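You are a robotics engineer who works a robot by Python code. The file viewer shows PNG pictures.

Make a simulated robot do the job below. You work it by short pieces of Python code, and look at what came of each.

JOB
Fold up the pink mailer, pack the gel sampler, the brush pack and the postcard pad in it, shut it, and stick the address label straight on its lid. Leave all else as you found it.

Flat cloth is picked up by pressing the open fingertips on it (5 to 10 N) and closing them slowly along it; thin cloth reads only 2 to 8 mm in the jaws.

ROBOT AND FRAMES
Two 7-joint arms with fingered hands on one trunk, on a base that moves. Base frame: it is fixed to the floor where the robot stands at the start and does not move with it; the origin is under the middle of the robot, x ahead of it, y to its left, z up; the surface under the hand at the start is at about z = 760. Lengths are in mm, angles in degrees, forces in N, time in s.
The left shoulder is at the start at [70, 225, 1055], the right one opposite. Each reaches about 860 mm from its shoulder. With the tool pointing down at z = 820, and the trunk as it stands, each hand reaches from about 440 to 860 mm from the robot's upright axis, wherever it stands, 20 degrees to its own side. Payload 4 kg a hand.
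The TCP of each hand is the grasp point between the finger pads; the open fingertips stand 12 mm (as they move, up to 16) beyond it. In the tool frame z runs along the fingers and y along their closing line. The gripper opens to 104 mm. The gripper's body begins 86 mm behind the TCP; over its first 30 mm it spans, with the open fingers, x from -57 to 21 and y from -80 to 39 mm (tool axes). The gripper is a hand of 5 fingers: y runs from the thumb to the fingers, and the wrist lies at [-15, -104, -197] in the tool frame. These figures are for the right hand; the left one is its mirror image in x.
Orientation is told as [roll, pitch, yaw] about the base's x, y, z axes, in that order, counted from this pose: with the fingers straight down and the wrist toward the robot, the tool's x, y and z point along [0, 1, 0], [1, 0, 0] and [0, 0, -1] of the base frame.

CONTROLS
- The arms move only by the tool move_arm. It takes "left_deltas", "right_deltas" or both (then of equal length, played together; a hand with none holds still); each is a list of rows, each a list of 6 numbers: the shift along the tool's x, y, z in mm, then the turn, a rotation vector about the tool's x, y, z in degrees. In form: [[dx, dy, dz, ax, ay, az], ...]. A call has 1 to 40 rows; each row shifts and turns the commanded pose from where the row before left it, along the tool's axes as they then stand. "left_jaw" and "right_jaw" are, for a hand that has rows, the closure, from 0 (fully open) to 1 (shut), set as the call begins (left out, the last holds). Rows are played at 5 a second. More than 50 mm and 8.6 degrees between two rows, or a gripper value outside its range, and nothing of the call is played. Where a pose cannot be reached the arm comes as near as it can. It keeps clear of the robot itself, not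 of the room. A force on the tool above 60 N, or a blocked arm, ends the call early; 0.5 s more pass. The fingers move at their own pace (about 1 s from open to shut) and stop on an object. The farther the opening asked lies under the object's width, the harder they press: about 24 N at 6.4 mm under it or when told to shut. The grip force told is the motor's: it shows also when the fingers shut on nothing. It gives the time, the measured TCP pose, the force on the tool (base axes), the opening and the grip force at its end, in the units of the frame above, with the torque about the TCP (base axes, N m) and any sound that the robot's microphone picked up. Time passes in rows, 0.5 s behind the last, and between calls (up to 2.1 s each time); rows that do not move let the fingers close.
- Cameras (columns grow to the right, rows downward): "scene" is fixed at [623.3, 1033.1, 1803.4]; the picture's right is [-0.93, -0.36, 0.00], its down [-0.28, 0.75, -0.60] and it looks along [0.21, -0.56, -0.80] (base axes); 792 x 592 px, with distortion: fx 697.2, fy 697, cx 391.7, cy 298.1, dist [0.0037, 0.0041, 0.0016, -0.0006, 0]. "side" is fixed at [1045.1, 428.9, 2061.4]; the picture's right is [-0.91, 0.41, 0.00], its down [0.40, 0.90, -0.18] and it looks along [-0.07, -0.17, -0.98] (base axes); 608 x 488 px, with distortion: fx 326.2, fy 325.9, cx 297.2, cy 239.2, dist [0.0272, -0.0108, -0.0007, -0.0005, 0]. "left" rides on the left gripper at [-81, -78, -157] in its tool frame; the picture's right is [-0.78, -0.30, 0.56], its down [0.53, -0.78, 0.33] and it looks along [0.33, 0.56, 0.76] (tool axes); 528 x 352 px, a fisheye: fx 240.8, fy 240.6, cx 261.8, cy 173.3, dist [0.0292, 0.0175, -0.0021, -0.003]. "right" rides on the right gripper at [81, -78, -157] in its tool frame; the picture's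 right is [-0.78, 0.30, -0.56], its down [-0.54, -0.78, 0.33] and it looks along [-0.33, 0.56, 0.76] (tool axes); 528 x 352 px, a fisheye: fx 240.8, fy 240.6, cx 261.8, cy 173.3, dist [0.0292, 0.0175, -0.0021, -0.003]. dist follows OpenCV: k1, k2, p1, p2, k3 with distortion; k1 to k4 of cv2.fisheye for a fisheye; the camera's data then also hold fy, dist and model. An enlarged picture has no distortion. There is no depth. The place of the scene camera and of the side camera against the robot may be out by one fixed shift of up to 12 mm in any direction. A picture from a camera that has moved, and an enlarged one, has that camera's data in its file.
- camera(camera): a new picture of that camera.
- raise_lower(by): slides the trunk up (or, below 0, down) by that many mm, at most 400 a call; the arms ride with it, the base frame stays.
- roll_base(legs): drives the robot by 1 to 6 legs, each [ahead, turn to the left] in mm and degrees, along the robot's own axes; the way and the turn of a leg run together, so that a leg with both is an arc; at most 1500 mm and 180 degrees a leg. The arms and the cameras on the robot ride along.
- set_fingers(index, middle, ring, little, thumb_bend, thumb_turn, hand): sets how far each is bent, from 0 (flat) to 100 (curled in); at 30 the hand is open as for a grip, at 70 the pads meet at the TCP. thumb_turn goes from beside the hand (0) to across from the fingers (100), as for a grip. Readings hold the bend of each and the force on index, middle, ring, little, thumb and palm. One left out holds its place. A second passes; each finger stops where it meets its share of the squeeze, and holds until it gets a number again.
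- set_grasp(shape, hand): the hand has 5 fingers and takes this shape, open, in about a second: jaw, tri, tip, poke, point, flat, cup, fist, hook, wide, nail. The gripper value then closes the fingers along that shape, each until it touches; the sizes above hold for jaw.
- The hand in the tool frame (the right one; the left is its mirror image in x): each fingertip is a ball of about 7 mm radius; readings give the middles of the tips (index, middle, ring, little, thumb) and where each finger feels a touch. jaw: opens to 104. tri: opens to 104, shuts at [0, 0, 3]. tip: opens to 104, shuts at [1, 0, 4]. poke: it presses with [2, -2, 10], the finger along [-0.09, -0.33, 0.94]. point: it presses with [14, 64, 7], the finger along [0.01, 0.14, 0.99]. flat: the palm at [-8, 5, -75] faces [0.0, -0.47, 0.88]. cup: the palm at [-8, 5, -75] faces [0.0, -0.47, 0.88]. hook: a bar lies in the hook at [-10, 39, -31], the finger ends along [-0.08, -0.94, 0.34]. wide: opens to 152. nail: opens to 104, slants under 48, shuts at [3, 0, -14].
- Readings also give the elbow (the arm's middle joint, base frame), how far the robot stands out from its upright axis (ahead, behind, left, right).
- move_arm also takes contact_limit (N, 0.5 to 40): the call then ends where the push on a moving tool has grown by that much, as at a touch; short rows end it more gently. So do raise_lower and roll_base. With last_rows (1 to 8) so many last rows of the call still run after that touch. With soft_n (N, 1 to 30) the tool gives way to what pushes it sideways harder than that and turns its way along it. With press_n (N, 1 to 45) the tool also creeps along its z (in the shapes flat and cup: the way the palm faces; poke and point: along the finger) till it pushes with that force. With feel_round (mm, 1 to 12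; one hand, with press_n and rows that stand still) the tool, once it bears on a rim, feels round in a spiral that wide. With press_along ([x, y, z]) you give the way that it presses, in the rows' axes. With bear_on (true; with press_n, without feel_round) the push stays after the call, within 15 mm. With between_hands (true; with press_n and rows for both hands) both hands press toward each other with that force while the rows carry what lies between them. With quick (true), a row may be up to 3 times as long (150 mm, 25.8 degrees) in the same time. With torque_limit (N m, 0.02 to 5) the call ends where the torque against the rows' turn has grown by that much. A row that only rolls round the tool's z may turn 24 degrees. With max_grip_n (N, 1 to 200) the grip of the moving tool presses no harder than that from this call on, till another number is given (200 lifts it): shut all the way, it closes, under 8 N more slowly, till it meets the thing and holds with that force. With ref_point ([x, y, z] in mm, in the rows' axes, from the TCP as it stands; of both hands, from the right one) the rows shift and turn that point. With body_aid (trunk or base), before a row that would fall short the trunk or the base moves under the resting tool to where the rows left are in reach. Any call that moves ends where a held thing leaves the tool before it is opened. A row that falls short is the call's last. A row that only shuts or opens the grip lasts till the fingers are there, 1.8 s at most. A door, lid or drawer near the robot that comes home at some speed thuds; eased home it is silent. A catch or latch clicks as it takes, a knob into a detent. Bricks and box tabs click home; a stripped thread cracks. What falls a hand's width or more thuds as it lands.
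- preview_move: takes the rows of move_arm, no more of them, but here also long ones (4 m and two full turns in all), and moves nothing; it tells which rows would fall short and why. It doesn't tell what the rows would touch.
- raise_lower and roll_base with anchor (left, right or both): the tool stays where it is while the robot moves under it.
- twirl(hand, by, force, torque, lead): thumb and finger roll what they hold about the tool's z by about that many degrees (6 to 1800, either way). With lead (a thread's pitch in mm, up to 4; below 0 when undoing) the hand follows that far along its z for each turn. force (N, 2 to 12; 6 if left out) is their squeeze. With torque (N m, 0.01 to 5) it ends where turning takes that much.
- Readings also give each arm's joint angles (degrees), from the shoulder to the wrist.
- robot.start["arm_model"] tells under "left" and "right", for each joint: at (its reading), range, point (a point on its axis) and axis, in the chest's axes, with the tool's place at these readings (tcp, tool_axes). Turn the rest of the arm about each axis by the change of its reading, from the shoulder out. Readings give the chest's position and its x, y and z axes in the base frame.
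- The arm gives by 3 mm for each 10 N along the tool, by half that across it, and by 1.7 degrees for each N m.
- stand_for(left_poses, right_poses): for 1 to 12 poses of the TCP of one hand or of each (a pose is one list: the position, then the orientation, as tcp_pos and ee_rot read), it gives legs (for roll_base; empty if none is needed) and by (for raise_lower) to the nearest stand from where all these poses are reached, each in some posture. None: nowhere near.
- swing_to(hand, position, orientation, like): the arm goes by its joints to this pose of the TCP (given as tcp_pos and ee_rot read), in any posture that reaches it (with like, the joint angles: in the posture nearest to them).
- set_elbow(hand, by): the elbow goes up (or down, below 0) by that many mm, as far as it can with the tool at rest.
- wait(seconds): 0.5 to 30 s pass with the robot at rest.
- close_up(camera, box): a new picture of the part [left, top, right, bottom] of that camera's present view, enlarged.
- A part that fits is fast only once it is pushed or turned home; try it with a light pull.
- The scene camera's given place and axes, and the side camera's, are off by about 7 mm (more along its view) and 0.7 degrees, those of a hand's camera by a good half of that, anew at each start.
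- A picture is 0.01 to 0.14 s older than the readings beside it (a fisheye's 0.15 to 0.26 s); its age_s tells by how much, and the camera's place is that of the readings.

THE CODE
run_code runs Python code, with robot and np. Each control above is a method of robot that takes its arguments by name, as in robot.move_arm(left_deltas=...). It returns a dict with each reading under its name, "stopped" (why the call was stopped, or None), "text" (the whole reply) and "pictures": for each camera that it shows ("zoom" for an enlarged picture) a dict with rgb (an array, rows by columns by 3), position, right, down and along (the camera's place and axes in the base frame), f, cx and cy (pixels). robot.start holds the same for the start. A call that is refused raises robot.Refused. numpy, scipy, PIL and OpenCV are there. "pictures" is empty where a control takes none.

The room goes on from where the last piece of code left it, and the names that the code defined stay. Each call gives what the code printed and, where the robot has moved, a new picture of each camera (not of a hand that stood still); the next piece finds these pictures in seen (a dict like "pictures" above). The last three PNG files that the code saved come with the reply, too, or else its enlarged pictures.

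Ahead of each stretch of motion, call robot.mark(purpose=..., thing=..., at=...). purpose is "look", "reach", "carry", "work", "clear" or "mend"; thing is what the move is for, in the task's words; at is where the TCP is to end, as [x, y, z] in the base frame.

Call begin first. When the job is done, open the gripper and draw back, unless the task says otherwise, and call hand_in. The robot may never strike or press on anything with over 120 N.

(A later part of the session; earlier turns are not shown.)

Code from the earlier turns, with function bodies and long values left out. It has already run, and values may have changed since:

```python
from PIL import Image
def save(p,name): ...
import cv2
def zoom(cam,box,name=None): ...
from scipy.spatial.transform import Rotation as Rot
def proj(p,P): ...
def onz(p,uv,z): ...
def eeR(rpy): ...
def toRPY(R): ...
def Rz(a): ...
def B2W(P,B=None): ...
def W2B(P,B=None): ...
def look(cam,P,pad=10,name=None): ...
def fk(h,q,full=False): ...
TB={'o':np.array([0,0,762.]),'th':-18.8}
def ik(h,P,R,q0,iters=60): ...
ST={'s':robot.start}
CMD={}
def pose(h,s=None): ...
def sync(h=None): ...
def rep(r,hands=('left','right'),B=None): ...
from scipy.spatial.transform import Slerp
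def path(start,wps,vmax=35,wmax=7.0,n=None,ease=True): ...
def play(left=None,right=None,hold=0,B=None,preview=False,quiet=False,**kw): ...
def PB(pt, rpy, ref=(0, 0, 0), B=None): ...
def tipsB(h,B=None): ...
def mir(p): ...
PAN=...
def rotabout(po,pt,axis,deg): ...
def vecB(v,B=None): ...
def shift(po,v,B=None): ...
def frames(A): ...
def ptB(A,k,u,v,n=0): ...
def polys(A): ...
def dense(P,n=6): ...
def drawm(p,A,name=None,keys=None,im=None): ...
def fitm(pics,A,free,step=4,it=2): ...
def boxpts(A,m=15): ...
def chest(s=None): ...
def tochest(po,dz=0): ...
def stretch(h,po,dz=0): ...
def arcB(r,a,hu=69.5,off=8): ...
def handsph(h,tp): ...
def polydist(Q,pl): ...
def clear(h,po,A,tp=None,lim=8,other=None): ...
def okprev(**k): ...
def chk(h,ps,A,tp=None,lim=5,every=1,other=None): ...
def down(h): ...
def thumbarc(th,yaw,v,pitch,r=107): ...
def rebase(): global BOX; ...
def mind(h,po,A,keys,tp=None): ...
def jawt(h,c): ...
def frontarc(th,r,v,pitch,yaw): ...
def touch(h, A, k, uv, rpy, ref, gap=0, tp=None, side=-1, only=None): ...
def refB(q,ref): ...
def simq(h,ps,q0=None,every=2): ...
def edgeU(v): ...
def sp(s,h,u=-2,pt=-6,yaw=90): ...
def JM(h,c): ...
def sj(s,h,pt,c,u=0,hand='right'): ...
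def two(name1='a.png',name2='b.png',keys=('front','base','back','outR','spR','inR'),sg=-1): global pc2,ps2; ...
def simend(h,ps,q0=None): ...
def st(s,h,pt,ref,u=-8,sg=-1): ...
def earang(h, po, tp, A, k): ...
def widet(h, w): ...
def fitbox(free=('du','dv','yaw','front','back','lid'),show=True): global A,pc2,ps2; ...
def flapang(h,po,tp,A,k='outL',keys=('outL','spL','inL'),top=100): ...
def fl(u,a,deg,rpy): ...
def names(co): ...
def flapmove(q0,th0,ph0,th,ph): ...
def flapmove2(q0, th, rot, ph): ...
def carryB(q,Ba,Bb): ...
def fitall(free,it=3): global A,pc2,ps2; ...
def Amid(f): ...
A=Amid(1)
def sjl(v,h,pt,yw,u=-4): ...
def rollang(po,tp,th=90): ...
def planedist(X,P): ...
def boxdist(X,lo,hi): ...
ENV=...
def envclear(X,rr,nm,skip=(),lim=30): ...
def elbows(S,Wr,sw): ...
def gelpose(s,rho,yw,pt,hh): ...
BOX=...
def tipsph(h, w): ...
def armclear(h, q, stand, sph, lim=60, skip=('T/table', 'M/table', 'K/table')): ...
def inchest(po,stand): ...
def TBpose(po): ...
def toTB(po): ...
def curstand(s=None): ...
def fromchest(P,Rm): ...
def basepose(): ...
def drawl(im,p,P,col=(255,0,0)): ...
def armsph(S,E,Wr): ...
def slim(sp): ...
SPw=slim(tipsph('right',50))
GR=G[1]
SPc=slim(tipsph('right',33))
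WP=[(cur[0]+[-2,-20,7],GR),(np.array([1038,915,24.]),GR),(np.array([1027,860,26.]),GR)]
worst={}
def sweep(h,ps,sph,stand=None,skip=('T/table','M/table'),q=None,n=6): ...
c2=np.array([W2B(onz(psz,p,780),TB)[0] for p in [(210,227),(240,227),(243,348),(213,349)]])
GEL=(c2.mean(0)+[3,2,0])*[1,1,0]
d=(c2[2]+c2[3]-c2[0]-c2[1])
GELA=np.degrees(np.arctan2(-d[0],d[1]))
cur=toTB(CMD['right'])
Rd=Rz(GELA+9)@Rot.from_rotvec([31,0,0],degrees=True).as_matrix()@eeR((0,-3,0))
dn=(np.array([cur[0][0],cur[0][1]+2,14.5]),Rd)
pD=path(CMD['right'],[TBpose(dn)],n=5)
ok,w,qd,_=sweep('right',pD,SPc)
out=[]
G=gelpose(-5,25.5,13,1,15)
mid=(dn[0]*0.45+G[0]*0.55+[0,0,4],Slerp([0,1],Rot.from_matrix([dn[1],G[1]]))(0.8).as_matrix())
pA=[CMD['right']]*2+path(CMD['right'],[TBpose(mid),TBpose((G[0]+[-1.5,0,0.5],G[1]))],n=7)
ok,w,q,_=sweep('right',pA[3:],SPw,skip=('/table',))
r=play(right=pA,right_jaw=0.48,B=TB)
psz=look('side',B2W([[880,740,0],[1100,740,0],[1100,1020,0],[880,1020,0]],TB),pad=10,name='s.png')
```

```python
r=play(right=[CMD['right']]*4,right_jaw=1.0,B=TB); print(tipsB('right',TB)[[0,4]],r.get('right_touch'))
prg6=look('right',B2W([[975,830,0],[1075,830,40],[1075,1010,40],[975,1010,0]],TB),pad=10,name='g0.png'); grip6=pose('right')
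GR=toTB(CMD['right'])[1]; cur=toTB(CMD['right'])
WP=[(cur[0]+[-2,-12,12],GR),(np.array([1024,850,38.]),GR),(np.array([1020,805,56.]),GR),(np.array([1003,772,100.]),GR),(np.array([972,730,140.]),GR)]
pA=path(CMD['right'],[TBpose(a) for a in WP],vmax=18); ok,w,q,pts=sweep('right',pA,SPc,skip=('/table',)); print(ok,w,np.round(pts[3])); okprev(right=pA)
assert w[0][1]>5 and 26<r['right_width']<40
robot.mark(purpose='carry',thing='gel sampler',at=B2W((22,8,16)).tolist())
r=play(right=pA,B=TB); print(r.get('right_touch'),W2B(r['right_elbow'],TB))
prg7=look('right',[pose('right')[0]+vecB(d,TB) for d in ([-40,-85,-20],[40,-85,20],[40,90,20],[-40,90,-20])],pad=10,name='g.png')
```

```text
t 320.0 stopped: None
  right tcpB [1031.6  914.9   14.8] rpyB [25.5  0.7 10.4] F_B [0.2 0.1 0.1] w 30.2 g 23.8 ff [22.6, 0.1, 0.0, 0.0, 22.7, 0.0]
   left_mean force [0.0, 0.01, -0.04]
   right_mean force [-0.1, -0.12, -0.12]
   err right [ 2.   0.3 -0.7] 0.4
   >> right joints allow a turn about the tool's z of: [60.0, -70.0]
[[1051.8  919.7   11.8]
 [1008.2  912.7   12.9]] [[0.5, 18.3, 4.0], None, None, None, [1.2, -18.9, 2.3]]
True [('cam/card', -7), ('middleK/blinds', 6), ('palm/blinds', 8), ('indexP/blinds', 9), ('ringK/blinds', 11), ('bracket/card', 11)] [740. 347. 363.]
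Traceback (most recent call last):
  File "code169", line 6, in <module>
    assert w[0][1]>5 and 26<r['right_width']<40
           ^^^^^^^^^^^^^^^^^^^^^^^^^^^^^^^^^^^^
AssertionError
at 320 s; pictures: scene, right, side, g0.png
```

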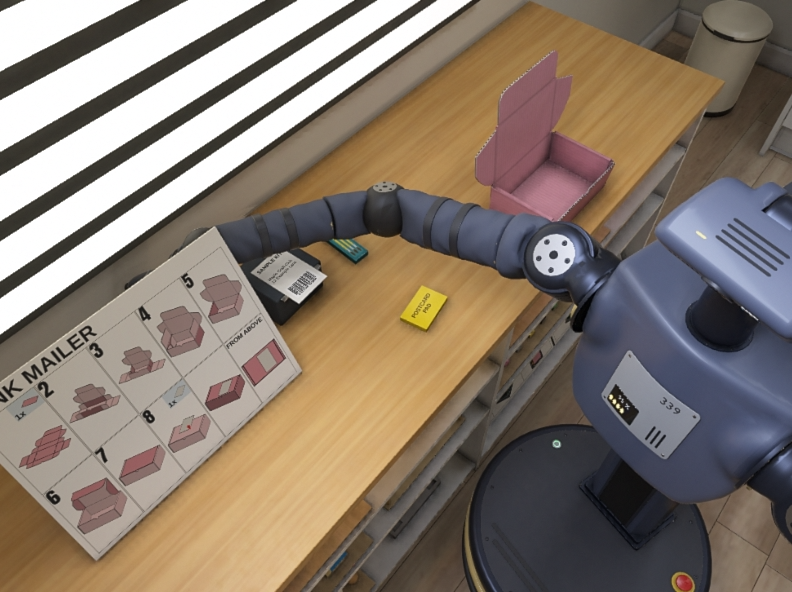

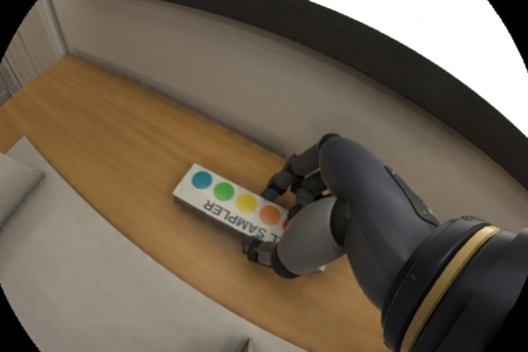

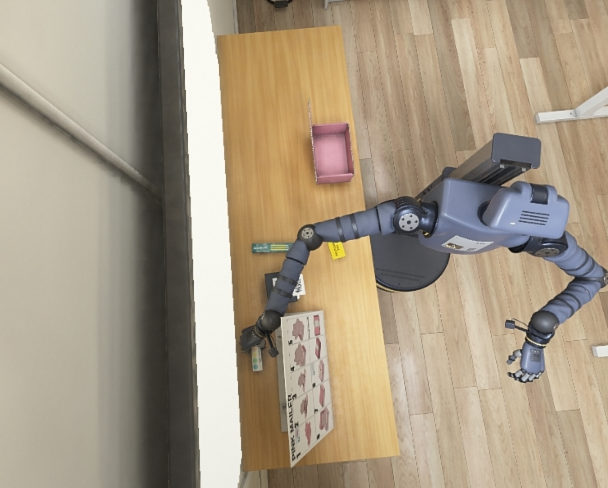

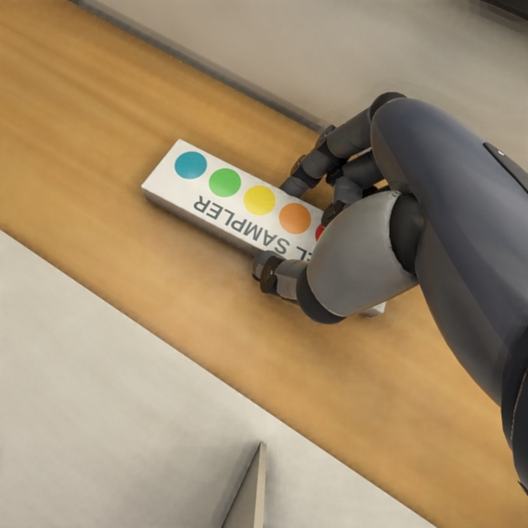

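```python
c3=np.array([W2B(onz(prg6,p,777),TB)[0] for p in [(141,186),(179,139)]]); print(np.round(c3,1))
def hR(rho,yw,pt=0.7): return Rz(yw)@Rot.from_rotvec([rho,0,0],degrees=True).as_matrix()@eeR((0,pt,0))
best=[]
for rho in (30,34,38):
  for yw in (10,16):
    for a in ((1026,800,50),(1024,790,56),(1028,780,52)):
      for b in ((1005,755,100),(1008,745,98),(1002,765,102)):
        Rm=hR(rho,yw); WP=[(cur[0]+[-1,-12,12],GR),(np.array([1027,850,38.]),Rm),(np.array(a,float),Rm),(np.array(b,float),Rm),(np.array([972,715,145.]),Rm)]
        pA=path(CMD['right'],[TBpose(x) for x in WP],vmax=18); ok,w,q,pts=sweep('right',pA,SPc,skip=('/table',),n=3); best.append((w[0][1],rho,yw,a,b,w,pA))
best.sort(key=lambda x:-x[0])
for b in best[:5]: print(b[:6])
```

```text
[[1010.9  986.9   17. ]
 [1045.6  988.7   17. ]]
(9, 38, 10, (1024, 790, 56), (1002, 765, 102), [('palm/blinds', 9), ('indexP/blinds', 9), ('middleK/blinds', 9)])
(8, 38, 10, (1026, 800, 50), (1002, 765, 102), [('indexP/blinds', 8), ('palm/blinds', 9), ('middleK/blinds', 9)])
(8, 38, 10, (1028, 780, 52), (1002, 765, 102), [('palm/blinds', 8), ('indexP/blinds', 8), ('middleK/blinds', 8)])
(7, 30, 10, (1026, 800, 50), (1002, 765, 102), [('palm/blinds', 7), ('indexP/blinds', 7), ('middleK/blinds', 7)])
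(7, 30, 10, (1024, 790, 56), (1002, 765, 102), [('palm/blinds', 7), ('indexP/blinds', 7), ('middleK/blinds', 7)])
at 320 s; pictures: none, as the robot has not moved
```

```python
pA=best[0][6]; okprev(right=pA)
robot.mark(purpose='carry',thing='gel sampler',at=B2W((22,8,16)).tolist())
r=play(right=pA,B=TB); print(r.get('right_touch'),W2B(r['right_elbow'],TB),r['right_joint angles'])
prg7=look('right',[pose('right')[0]+vecB(d,TB) for d in ([-40,-85,-20],[40,-85,20],[40,90,20],[-40,90,-20])],pad=10,name='g.png')
psz=look('side',B2W([[780,560,0],[1100,560,0],[1100,1020,0],[780,1020,0]],TB),pad=10,name='s.png')
```

```text
t 323.9 stopped: None
  right tcpB [972.  714.1 143.9] rpyB [38.   0.5 10.3] F_B [ 0.4  0.  -0.9] w 29.7 g 23.7 ff [22.9, 0.0, 0.0, 0.1, 22.9, 0.0]
   err right [ 0.  -0.9 -1.1] 0.1
   >> right joints allow a turn about the tool's z of: [160.0, -150.0]
[[0.0, 17.8, 3.6], None, None, None, [-1.2, -19.2, 1.5]] [713.1 336.2 395.3] [37.1, 124.7, -60.2, 103.0, 99.1, -18.7, 70.9]
at 324 s; pictures: scene, right, side, g.png, s.png
```

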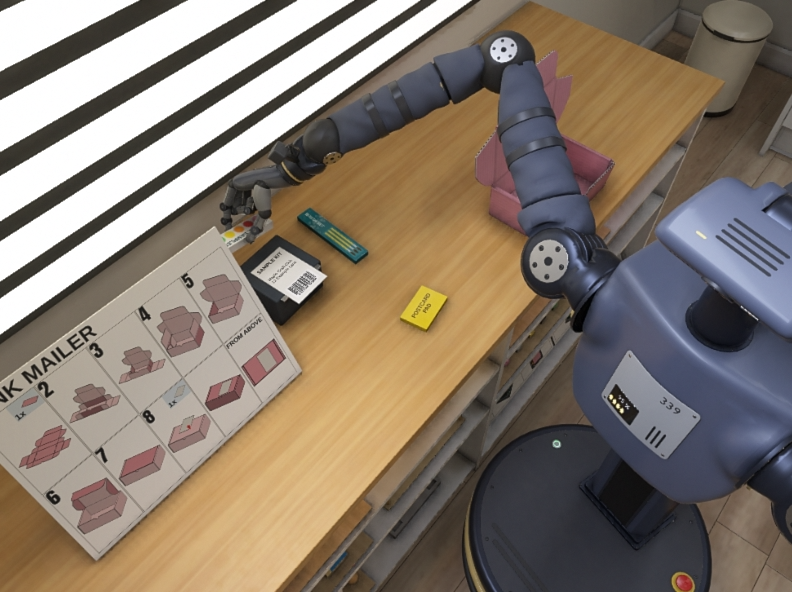

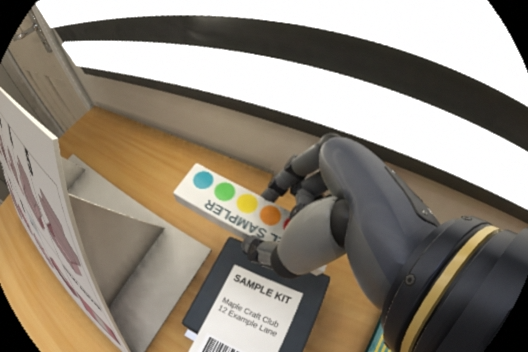

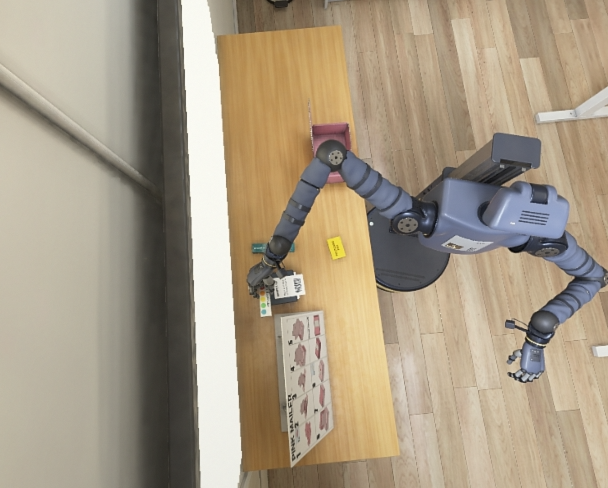

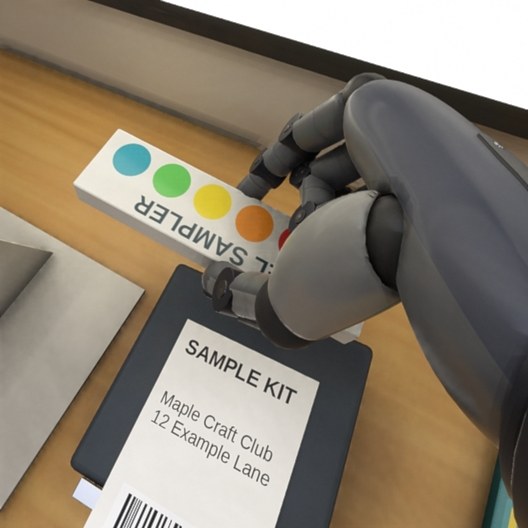

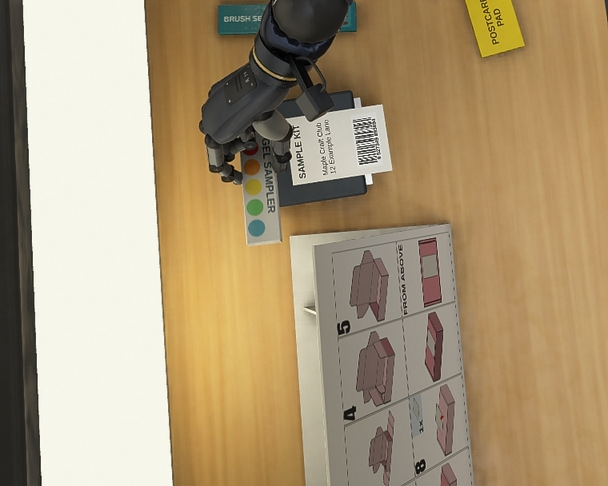

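```python
S2=(176,288,-12,463)
# sampler frame in the hand, from the moment of the grip
gp=toTB(grip6); gc=np.array([1030.2,918.5,8.5]); GRel=(gp[1].T@(gc-gp[0]),gp[1].T@Rz(2.9)); print(np.round(GRel[0],1))
def gelplace(u,v,h,rollx=0,tilt=0):
    Rg=Rot.from_euler('xy',[tilt,rollx],degrees=True).as_matrix(); Rt=Rg@GRel[1].T; return PB((u,v,h),Rt,GRel[0])
def boxclear(po,sph,A,lim=8):
    C,rr,nm=sph; X=W2B(po[0]+C@po[1].T); out={}
    for k,(R,t) in frames(A).items():
        d=polydist((X-t)@R,PAN[k])-rr-1
        for i in np.nonzero(d<lim)[0]: out[nm[i]+'/'+k]=min(out.get(nm[i]+'/'+k,99),round(float(d[i])))
    return dict(sorted(out.items(),key=lambda kv:kv[1])[:5])
for u,rx in ((18,0),(24,0),(26,-8),(30,-12),(34,-16)):
    q=gelplace(u,4,10.5+17.5*np.sin(np.radians(-rx)),rx); print(u,rx,boxclear(q,slim(tipsph('right',44)),A,lim=9))
qpl=gelplace(26,4,13,-8); pc_=inchest(toTB(qpl),S2); print(np.round(pc_[0]),toRPY(pc_[1]))
carry=(np.array([490,-70,-135.]),inchest(toTB(gelplace(26,4,13,0)),S2)[1])
cur=tochest(CMD['right']); pC=path(cur,[carry],vmax=42,wmax=7); q=np.array(ST['s']['right_joint angles'],float)
for i,po in enumerate(pC+path(carry,[pc_])):
    q,ok=ik('right',*po,q)
    if i%3==0 or i==len(pC)-1: print(i,ok,np.round(q),np.round(fk('right',q,True)[2][3]))
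print(np.round(q))
```

```text
[ 0.7 -0.7  7.3]
18 0 {'indexT/base': 2, 'thumbT/base': 3}
24 0 {'indexT/base': 2, 'thumbT/base': 3, 'middleK/lid': 3, 'ringK/lid': 4, 'middleK/back': 5}
26 -8 {'thumbT/base': 1, 'indexT/base': 8, 'indexT/back': 8}
30 -12 {'thumbT/base': 0, 'indexT/back': 5, 'indexM/back': 7, 'ringK/back': 8, 'middleK/back': 9}
34 -16 {'thumbT/base': -1, 'indexT/back': 2, 'indexM/back': 5, 'ringK/back': 6, 'middleK/back': 7}
[ 523.  -17. -444.] [24.5 -7.2 19. ]
0 True [ 38. 125. -60. 105.  99. -19.  70.] [ -29. -506.  144.]
3 True [ 37. 125. -55. 117.  95. -18.  68.] [ -27. -505.  148.]
6 True [ 32. 119. -42. 127.  86. -23.  71.] [   4. -520.  134.]
9 True [ 15.  92.  -8. 131.  77. -50.  68.] [  87. -555.   13.]
12 True [ 46.  53. -28. 127.  68. -80.  57.] [ 231. -482. -131.]
15 True [ 55.  38. -39. 119.  66. -84.  52.] [ 299. -417. -141.]
18 True [ 46.  38. -43. 119.  57. -75.  49.] [ 274. -416. -176.]
21 True [ 36.  35. -48. 112.  45. -60.  44.] [ 242. -404. -218.]
24 True [ 28.  30. -52.  99.  37. -45.  39.] [ 220. -379. -251.]
[ 27.  28. -53.  93.  35. -39.  36.]
at 324 s; pictures: none, as the robot has not moved
```

```python
r=robot.raise_lower(by=210); rep(r,('right',),TB); sync(); assert not r['stopped']
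pC=path(CMD['right'],[fromchest(*carry)],vmax=44,wmax=7); ok,w,q,pts=sweep('right',pC,SPc); print(ok,w); okprev(right=pC)
r=play(right=pC,B=TB); assert not r['stopped']; print(W2B(r['right_elbow'],TB),r['right_joint angles'])
bu,bv,bh=basepose(); back=(bv-288)/np.sin(np.radians(bh)); print(back)
r=robot.roll_base(legs=[[float(-back),0],[0,float(-12-bh)]]); rep(r,B=TB); sync(); print(basepose(),curstand())
fitall(['du','dv','yaw','front','back','lid'],it=2); rebase()
```

```text
t 326.9 stopped: None
  right tcpB [973.2 713.8 353. ] rpyB [38.   0.5 10.3] F_B [-0.3 -0.4 -0.2] w 29.7 g 24.3 ff [22.9, 0.0, 0.0, 0.0, 22.9, 0.0]
True [('middleK/blinds', 52), ('ringK/blinds', 52), ('palm/blinds', 55), ('indexP/blinds', 57), ('littleK/blinds', 59)]
t 330.8 stopped: None
  right tcpB [433.9 951.2 324.4] rpyB [25.5  0.6 92.8] F_B [ 0.5 -0.2 -0.8] w 29.7 g 23.8 ff [22.3, 0.0, 0.0, 0.0, 22.3, 0.0]
   err right [ 0.   1.6 -0.3] 0.6
   >> right joints allow a turn about the tool's z of: [160.0, -200.0]
[720.6 669.7 323.3] [55.6, 38.4, -40.0, 119.4, 65.5, -82.8, 52.4]
214.48414439050492
t 336.2 stopped: None
  left tcpB [731.9 446.5 260.4] rpyB [  0.1 -25.1 -11.9] F_B [ 0.3 -0.1 -0.2] w 26.3 g 0.0 ff [0.0, 0.0, 0.0, 0.1, 0.0, 0.0]
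  right tcpB [644.2 120.1 323. ] rpyB [25.1  0.4  6.7] F_B [0.2 0.2 0.3] w 28.9 g 24.5 ff [21.5, 0.0, 0.0, 0.0, 21.4, 0.1]
(np.float64(175.78223592637565), np.float64(289.81017154807387), -12.0) (np.float64(176.25959012154865), np.float64(289.3388617005736), np.float64(-12.117573248979888), np.float64(460.49999999999994))
{'pitch': 0.0, 'dh': 0.0, 'du': 0.6, 'front': 85.7, 'dv': -0.2, 'yaw': -0.0, 'back': 82.5, 'lid': 2.5, 'outL': 90.0, 'outR': 90.0, 'duR': 2.9, 'feR': 89.0, 'beR': 89.0, 'spR': 90.0, 'inR': 88.0, 'beL': 90.0, 'feL': 90.0, 'roll': 0.0, 'spL': 90.0, 'inL': 89.0}
BOX TB [658.  162.4   0. ] -0.59
at 336 s; pictures: scene, right, left, side, a.png, b.png
```

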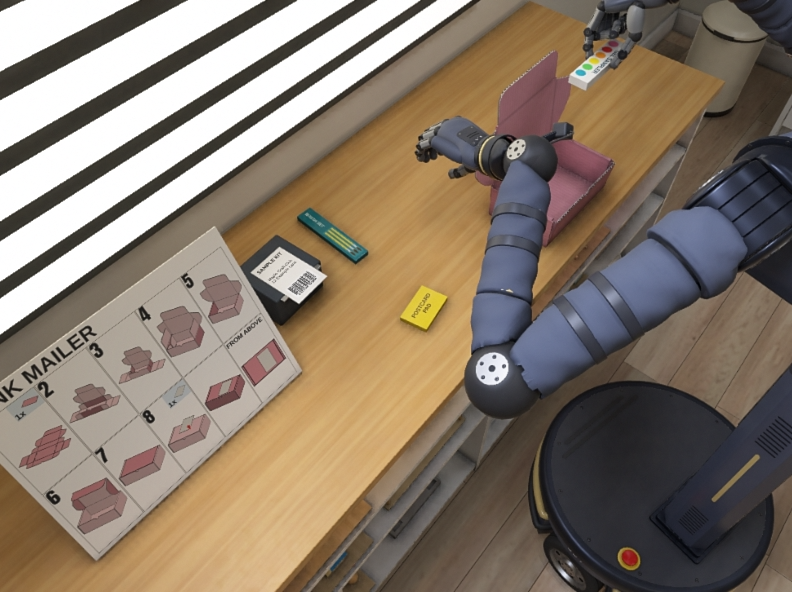

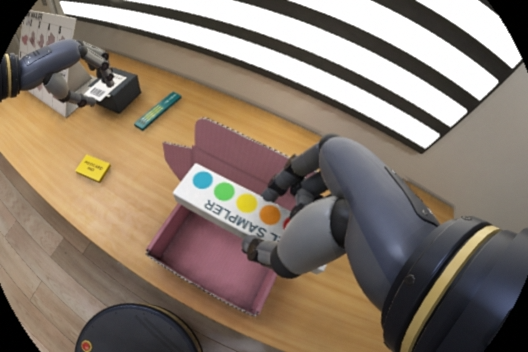

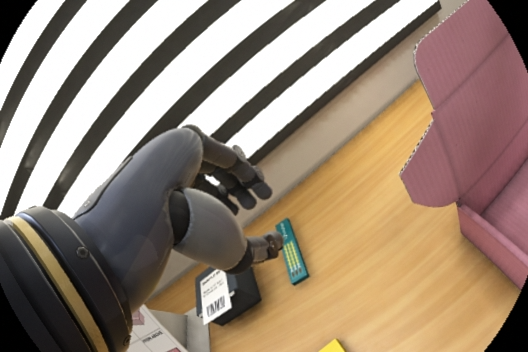

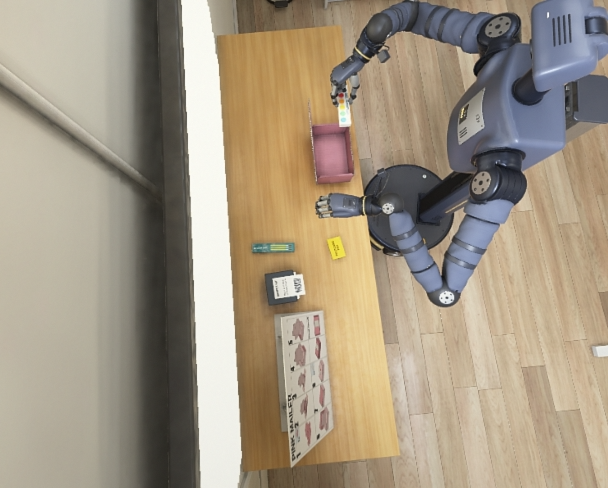

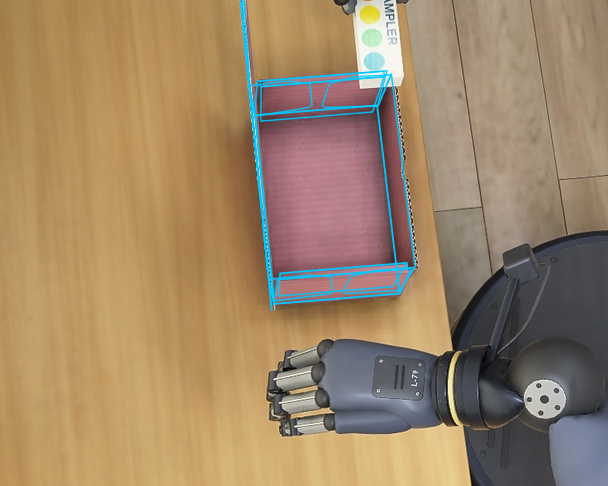

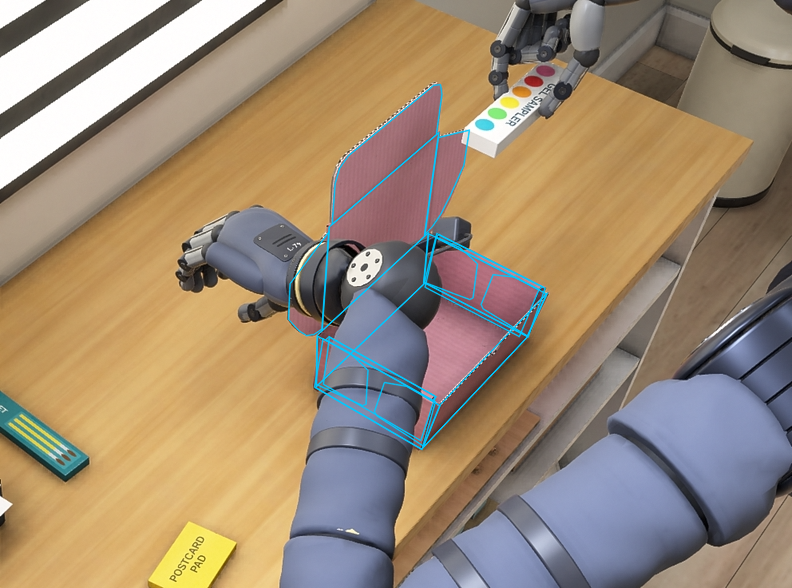

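```python
r=robot.raise_lower(by=-100); assert not r['stopped']
robot.mark(purpose='reach',thing='brush pack',at=B2W((932,528,12),TB).tolist())
r=robot.set_grasp(shape='tip',hand='left'); rep(r,B=TB); sync(); print(curstand(),W2B(r['left_elbow'],TB),W2B(r['right_elbow'],TB))
pb1=look('side',B2W([[830,480,0],[1040,480,0],[1040,580,0],[830,580,0]],TB),pad=3,name='s.png')
pb2=look('right',B2W([[830,480,0],[1040,480,0],[1040,580,0],[830,580,0]],TB),pad=3,name='r.png')
pb3=look('scene',B2W([[830,480,0],[1040,480,0],[1040,580,0],[830,580,0]],TB),pad=3,name='c.png')
```

```text
t 338.9 stopped: None
  left tcpB [732.1 447.2 159. ] rpyB [  0.1 -25.1 -11.9] F_B [-0.1  0.4  0.5] w 96.5 g 0.1 ff [0.0, 0.0, 0.0, 0.0, 0.0, 0.0]
  right tcpB [642.3 119.  224.6] rpyB [25.2  0.4  6.7] F_B [-0.2 -0.4 -0.4] w 28.9 g 24.0 ff [21.4, 0.0, 0.0, 0.0, 21.4, 0.0]
(np.float64(177.52246072922208), np.float64(289.6631421783617), np.float64(-12.063530780926364), np.float64(361.2)) [414.5 760.7 209. ] [ 382.2 -184.4  222.2]
at 339 s; pictures: scene, right, left, side, s.png, r.png, c.png
```

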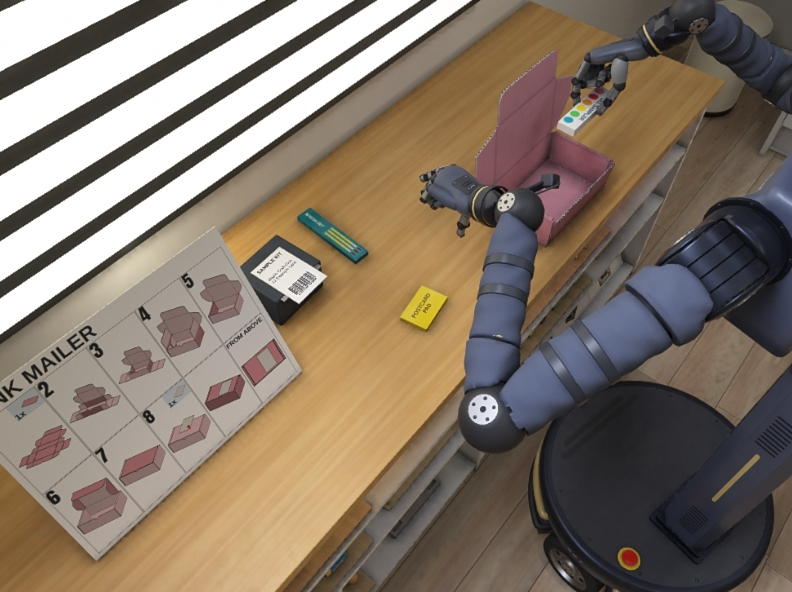

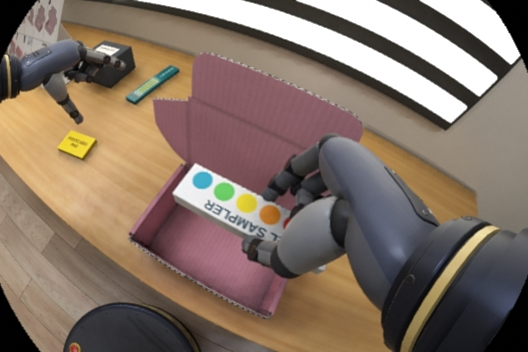

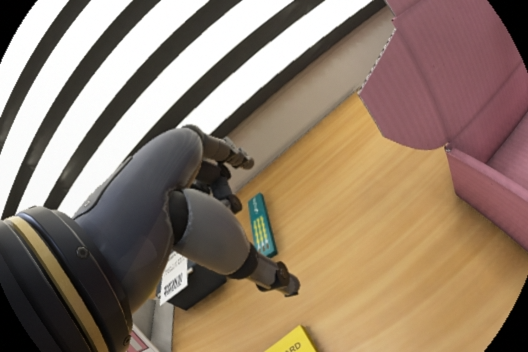

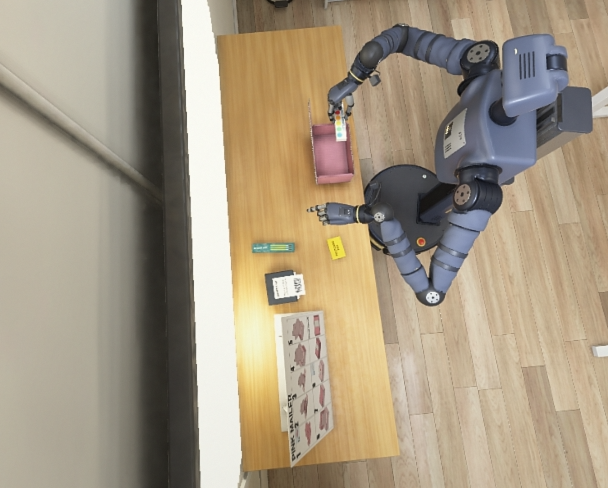

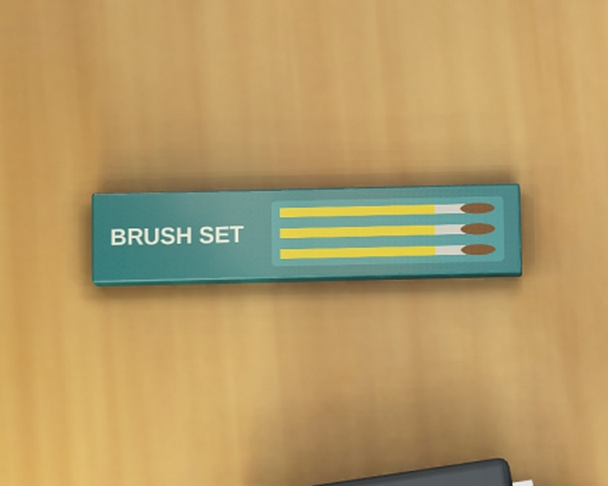

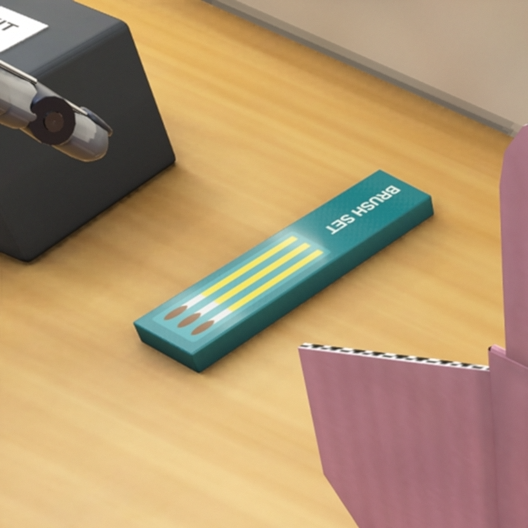

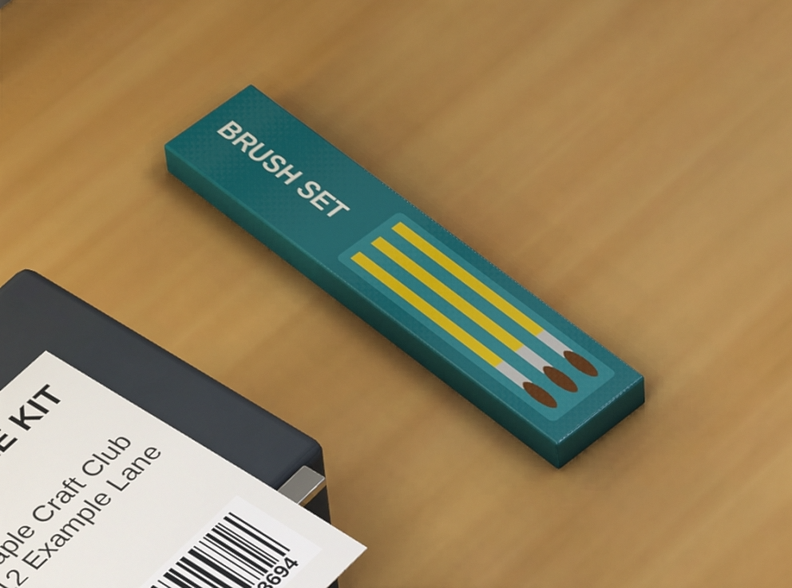

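```python
import inspect
ims={c:robot.camera(camera=c)['pictures'][c] for c in ['scene','side','left','right']}
save(ims['scene'],'a_scene.png'); save(ims['side'],'a_side.png')
Image.fromarray(np.hstack([ims['left']['rgb'],ims['right']['rgb']]).astype('uint8')).save('a_hands.png')
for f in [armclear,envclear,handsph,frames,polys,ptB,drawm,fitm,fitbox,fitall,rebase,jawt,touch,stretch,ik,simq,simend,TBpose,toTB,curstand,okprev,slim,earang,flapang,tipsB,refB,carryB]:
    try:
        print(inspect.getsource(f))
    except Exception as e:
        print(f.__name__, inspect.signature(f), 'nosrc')
print(PAN); print(ENV); print(GRel)
```

```text
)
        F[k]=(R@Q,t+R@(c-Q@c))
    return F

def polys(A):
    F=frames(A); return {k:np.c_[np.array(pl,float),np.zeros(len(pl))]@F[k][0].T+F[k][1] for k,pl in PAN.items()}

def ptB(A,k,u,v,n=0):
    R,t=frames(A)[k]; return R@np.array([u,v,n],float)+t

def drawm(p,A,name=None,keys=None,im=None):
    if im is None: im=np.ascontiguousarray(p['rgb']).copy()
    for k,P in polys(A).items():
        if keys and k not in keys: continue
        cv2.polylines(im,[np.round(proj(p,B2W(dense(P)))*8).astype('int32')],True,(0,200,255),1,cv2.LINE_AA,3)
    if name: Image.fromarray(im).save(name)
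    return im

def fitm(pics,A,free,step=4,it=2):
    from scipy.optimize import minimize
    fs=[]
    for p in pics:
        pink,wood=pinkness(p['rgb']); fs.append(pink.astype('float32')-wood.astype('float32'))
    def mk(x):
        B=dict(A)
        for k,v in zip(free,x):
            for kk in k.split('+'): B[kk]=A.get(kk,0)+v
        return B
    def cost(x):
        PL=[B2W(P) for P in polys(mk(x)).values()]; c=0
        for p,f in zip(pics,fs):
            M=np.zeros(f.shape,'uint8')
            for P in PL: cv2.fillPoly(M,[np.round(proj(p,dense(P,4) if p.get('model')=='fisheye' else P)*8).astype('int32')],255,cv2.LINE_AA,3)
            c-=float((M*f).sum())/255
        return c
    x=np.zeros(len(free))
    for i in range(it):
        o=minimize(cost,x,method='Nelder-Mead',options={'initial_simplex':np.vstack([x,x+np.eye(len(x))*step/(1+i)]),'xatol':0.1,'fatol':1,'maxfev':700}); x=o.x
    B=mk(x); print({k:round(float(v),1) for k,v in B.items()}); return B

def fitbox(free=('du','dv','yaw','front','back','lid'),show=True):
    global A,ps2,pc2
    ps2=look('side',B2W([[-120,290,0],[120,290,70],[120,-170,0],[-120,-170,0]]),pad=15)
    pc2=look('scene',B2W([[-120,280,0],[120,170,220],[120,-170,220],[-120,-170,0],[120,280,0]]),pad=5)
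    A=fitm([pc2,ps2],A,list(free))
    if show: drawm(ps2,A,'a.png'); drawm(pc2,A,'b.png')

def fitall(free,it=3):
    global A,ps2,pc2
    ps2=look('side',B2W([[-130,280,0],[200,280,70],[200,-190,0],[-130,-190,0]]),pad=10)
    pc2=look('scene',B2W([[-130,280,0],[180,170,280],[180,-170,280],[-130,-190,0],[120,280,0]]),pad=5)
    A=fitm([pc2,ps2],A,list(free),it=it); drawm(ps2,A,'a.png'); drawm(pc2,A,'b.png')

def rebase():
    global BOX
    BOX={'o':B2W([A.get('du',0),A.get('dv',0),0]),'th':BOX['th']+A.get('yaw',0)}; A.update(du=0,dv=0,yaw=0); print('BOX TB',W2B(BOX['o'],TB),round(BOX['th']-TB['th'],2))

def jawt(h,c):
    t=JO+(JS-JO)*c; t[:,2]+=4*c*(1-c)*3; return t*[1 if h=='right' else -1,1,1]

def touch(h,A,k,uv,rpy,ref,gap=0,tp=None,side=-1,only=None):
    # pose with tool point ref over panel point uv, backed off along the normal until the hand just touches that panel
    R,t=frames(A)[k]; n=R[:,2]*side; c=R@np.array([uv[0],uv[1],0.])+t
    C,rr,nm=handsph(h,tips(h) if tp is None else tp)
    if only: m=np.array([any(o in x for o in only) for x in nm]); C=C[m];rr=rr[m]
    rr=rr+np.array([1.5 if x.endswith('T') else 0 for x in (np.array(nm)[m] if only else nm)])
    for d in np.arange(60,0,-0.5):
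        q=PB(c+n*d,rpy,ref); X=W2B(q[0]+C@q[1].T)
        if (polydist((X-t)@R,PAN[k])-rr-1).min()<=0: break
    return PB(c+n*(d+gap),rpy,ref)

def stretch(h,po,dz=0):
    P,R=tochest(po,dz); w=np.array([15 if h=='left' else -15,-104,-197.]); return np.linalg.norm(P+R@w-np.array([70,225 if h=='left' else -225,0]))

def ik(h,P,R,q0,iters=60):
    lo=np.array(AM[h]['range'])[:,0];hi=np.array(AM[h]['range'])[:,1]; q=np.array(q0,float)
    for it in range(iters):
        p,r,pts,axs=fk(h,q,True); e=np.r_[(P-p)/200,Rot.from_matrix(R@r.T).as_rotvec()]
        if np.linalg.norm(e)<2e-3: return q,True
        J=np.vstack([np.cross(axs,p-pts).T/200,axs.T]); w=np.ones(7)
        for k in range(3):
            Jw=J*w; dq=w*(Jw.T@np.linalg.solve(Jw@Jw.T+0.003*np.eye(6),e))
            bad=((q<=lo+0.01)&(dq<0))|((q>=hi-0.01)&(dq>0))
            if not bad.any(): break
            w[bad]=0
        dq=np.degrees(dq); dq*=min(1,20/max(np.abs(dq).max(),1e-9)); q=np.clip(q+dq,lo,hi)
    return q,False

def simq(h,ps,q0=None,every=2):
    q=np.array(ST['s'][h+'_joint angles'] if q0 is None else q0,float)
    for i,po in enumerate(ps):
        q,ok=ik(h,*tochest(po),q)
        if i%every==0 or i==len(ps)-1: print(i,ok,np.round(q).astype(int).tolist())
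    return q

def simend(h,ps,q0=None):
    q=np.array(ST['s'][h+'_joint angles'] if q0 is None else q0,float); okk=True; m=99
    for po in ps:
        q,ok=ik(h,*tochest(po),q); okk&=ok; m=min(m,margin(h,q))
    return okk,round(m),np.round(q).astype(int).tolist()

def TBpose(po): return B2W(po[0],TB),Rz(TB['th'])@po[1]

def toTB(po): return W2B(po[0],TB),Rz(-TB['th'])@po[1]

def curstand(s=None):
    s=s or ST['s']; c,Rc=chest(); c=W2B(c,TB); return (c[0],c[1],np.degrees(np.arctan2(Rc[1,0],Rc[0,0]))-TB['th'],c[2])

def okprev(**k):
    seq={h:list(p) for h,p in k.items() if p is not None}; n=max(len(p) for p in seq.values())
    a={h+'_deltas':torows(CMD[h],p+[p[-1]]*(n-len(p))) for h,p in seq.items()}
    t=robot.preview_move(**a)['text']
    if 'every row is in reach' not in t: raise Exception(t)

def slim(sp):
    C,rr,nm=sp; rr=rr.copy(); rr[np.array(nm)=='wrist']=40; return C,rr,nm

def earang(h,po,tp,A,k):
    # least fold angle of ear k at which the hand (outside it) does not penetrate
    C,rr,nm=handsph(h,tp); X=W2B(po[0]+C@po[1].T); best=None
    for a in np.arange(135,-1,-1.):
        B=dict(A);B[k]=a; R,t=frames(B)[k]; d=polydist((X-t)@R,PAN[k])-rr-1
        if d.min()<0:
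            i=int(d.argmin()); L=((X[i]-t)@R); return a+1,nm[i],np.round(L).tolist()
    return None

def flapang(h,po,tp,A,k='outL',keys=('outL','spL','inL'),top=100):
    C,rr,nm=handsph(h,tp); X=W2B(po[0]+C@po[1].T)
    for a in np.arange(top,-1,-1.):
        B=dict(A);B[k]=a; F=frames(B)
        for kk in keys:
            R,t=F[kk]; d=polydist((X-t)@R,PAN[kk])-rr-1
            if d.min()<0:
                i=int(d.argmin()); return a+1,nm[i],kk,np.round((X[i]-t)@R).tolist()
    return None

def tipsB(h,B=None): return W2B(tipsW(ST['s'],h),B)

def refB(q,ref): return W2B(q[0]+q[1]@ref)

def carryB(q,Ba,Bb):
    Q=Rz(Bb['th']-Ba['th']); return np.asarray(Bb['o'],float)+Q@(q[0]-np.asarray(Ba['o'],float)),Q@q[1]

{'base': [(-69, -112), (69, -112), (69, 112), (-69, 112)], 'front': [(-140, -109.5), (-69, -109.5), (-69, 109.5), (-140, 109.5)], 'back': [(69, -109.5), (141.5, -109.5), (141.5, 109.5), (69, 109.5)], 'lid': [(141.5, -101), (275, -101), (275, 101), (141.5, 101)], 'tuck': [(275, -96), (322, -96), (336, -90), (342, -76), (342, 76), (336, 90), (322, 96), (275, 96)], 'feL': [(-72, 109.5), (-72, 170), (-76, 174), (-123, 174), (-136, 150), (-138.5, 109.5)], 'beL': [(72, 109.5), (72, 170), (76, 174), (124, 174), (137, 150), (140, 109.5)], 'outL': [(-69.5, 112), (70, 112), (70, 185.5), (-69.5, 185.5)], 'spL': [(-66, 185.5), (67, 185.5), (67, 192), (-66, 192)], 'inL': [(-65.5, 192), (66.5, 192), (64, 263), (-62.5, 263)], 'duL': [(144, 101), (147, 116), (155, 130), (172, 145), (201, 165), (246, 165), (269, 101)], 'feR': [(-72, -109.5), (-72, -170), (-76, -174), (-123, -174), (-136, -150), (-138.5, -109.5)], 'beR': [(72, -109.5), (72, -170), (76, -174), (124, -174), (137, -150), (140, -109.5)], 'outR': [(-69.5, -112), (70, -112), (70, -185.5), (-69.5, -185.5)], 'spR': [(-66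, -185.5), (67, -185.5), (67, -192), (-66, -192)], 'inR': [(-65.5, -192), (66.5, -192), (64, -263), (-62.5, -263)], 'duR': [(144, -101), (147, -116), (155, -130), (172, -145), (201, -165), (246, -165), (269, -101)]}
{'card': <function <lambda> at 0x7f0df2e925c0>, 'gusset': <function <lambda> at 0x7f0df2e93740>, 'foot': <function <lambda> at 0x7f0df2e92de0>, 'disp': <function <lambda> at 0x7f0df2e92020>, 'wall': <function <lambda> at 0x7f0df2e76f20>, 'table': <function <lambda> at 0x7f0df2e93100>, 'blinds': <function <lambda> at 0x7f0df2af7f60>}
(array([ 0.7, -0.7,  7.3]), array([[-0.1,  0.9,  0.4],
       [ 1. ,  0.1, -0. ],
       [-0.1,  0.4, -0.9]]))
at 339 s; pictures: a_scene.png, a_side.png, a_hands.png
```

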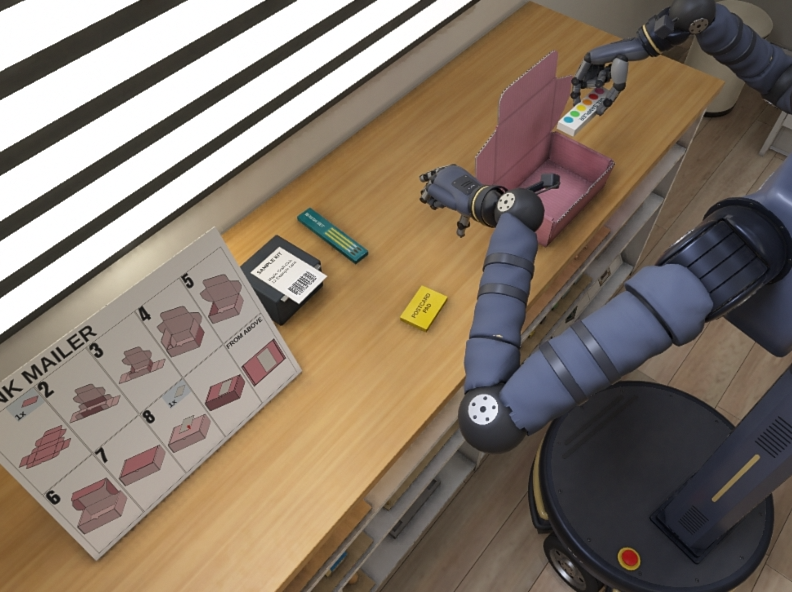

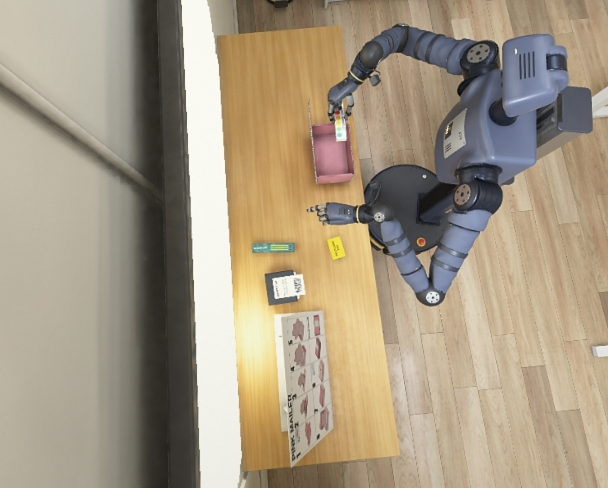

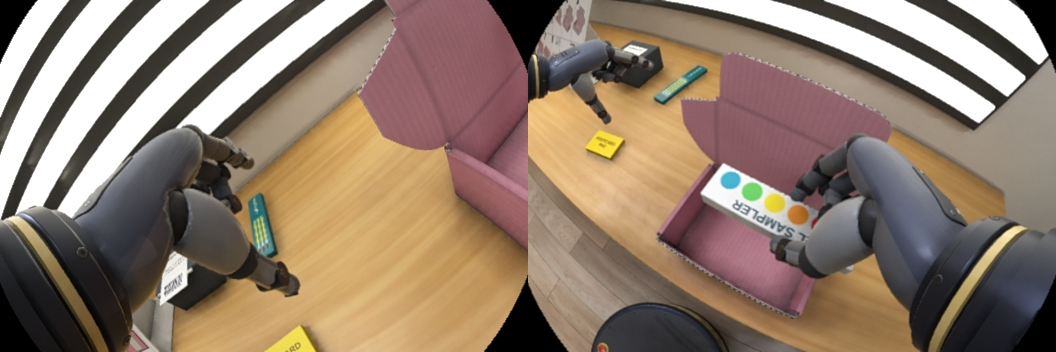

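```python
zoom('scene',[30,380,170,545],'z1.png'); zoom('scene',[150,320,300,470],'z2.png')
c1=[(92,194),(520,185),(521,273),(93,283)];c2=[(381,170),(431,195),(193,355),(133,322)];c3=[(251,85),(644,377),(559,444),(165,146)]
for p,c in((pb1,c1),(pb2,c2),(pb3,c3)):
    X=W2B(onz(p,c,771.5),TB); print(X.round(1).tolist(),X.mean(0))
```

```text
[[1015.3, 504.9, 11.5], [846.6, 517.5, 11.5], [849.5, 552.4, 11.5], [1017.4, 540.3, 11.5]] [932.2 528.8  11.5]
[[1016.0, 538.2, 11.5], [1014.1, 504.5, 11.5], [846.5, 515.6, 11.5], [848.8, 551.6, 11.5]] [931.4 527.5  11.5]
[[1014.0, 505.7, 11.5], [846.8, 517.3, 11.5], [849.0, 552.0, 11.5], [1016.2, 540.7, 11.5]] [931.5 528.9  11.5]
at 339 s; pictures: z1.png, z2.png
```

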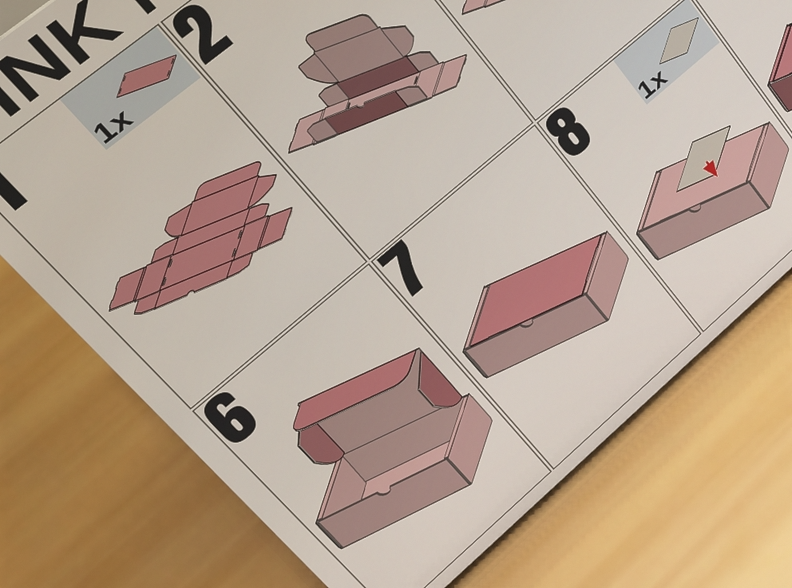

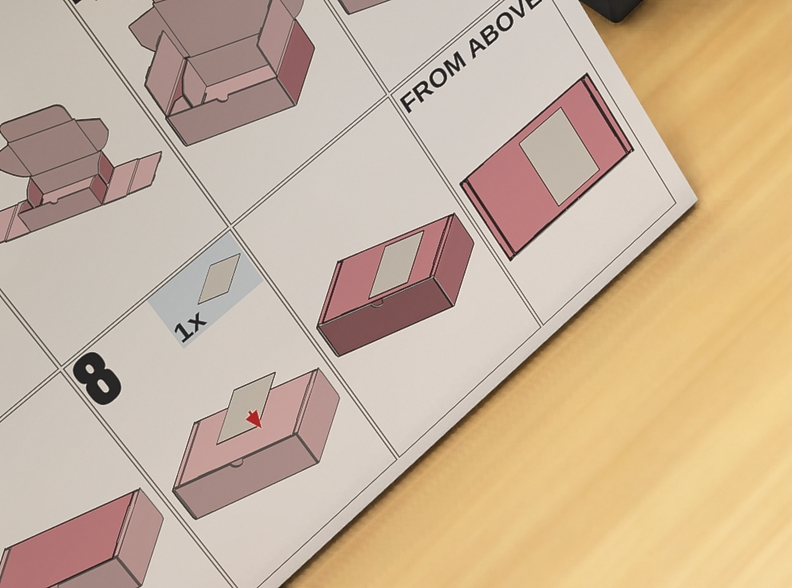

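```python
def cub(L,W,H): return np.array([[x*L/2,y*W/2,z*H/2] for z in(1,-1) for x,y in((1,1),(1,-1),(-1,-1),(-1,1))],float)
def drawcub(p,X,name=None,im=None,col=(255,0,0)):
    if im is None: im=np.ascontiguousarray(p['rgb']).copy()
    for a,b in [(0,1),(1,2),(2,3),(3,0),(4,5),(5,6),(6,7),(7,4),(0,4),(1,5),(2,6),(3,7)]:
        cv2.polylines(im,[np.round(proj(p,np.linspace(X[a],X[b],8))*8).astype('int32')],False,col,1,cv2.LINE_AA,3)
    if name: Image.fromarray(im).save(name)
    return im
P_,R_=pose('right'); print(GRel[1].round(2))
GX=cub(35,139,17)
Xg=P_+(GRel[0]+GX@GRel[1].T)@R_.T
print(W2B(Xg).round(0))
for c,n in(('right','z1.png'),('scene','z2.png'),('side','z3.png')):
    p=look(c,np.vstack([Xg,B2W([[-70,-110,0],[-70,110,70],[70,110,70],[70,-110,70]])]),pad=10); im=drawcub(p,Xg); drawm(p,A,n,im=im,keys=('front','back','spL','spR','lid'))
sphR=tipsph('right',35)
for rx in(-16,-8,0):
  for tl in (0,):
    po=gelplace(26,4,14,rx,tl); print(rx,W2B(po[0]),toRPY(Rz(-BOX['th'])@po[1]),boxclear(po,sphR,A,lim=20),boxclear(po,tipsph('right',46),A,lim=20))
```

```text
[[-0.1  0.9  0.4]
 [ 1.   0.1 -0. ]
 [-0.1  0.4 -0.9]]
[[   1.   30.  227.]
 [   1. -109.  227.]
 [ -34. -109.  227.]
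 [ -34.   30.  226.]
 [   1.   30.  210.]
 [   1. -109.  210.]
 [ -34. -109.  210.]
 [ -34.   30.  209.]]
-16 [25.4  0.3 20.4] [ 23.4 -15.2   7.8] {'thumbT/base': -1, 'thumbM/base': 11, 'palm/spR': 11, 'palm/inR': 11, 'indexT/base': 12} {'thumbT/base': -2, 'indexT/back': 9, 'thumbM/base': 10, 'palm/spR': 11, 'palm/inR': 11}
-8 [26.3  0.3 20.4] [24.5 -7.2  7.6] {'thumbT/base': 3, 'indexT/base': 9, 'ringK/back': 10, 'middleK/back': 11, 'littleK/back': 11} {'thumbT/base': 2, 'indexT/back': 8, 'indexM/back': 9, 'indexT/base': 10, 'ringK/back': 10}
0 [27.2  0.3 20.3] [25.5  0.7  7.5] {'middleK/lid': 2, 'ringK/lid': 2, 'middleK/back': 4, 'ringK/back': 4, 'indexT/base': 5} {'middleK/lid': 2, 'ringK/lid': 2, 'middleK/back': 4, 'ringK/back': 4, 'indexT/base': 5}
at 339 s; pictures: z1.png, z2.png, z3.png
```

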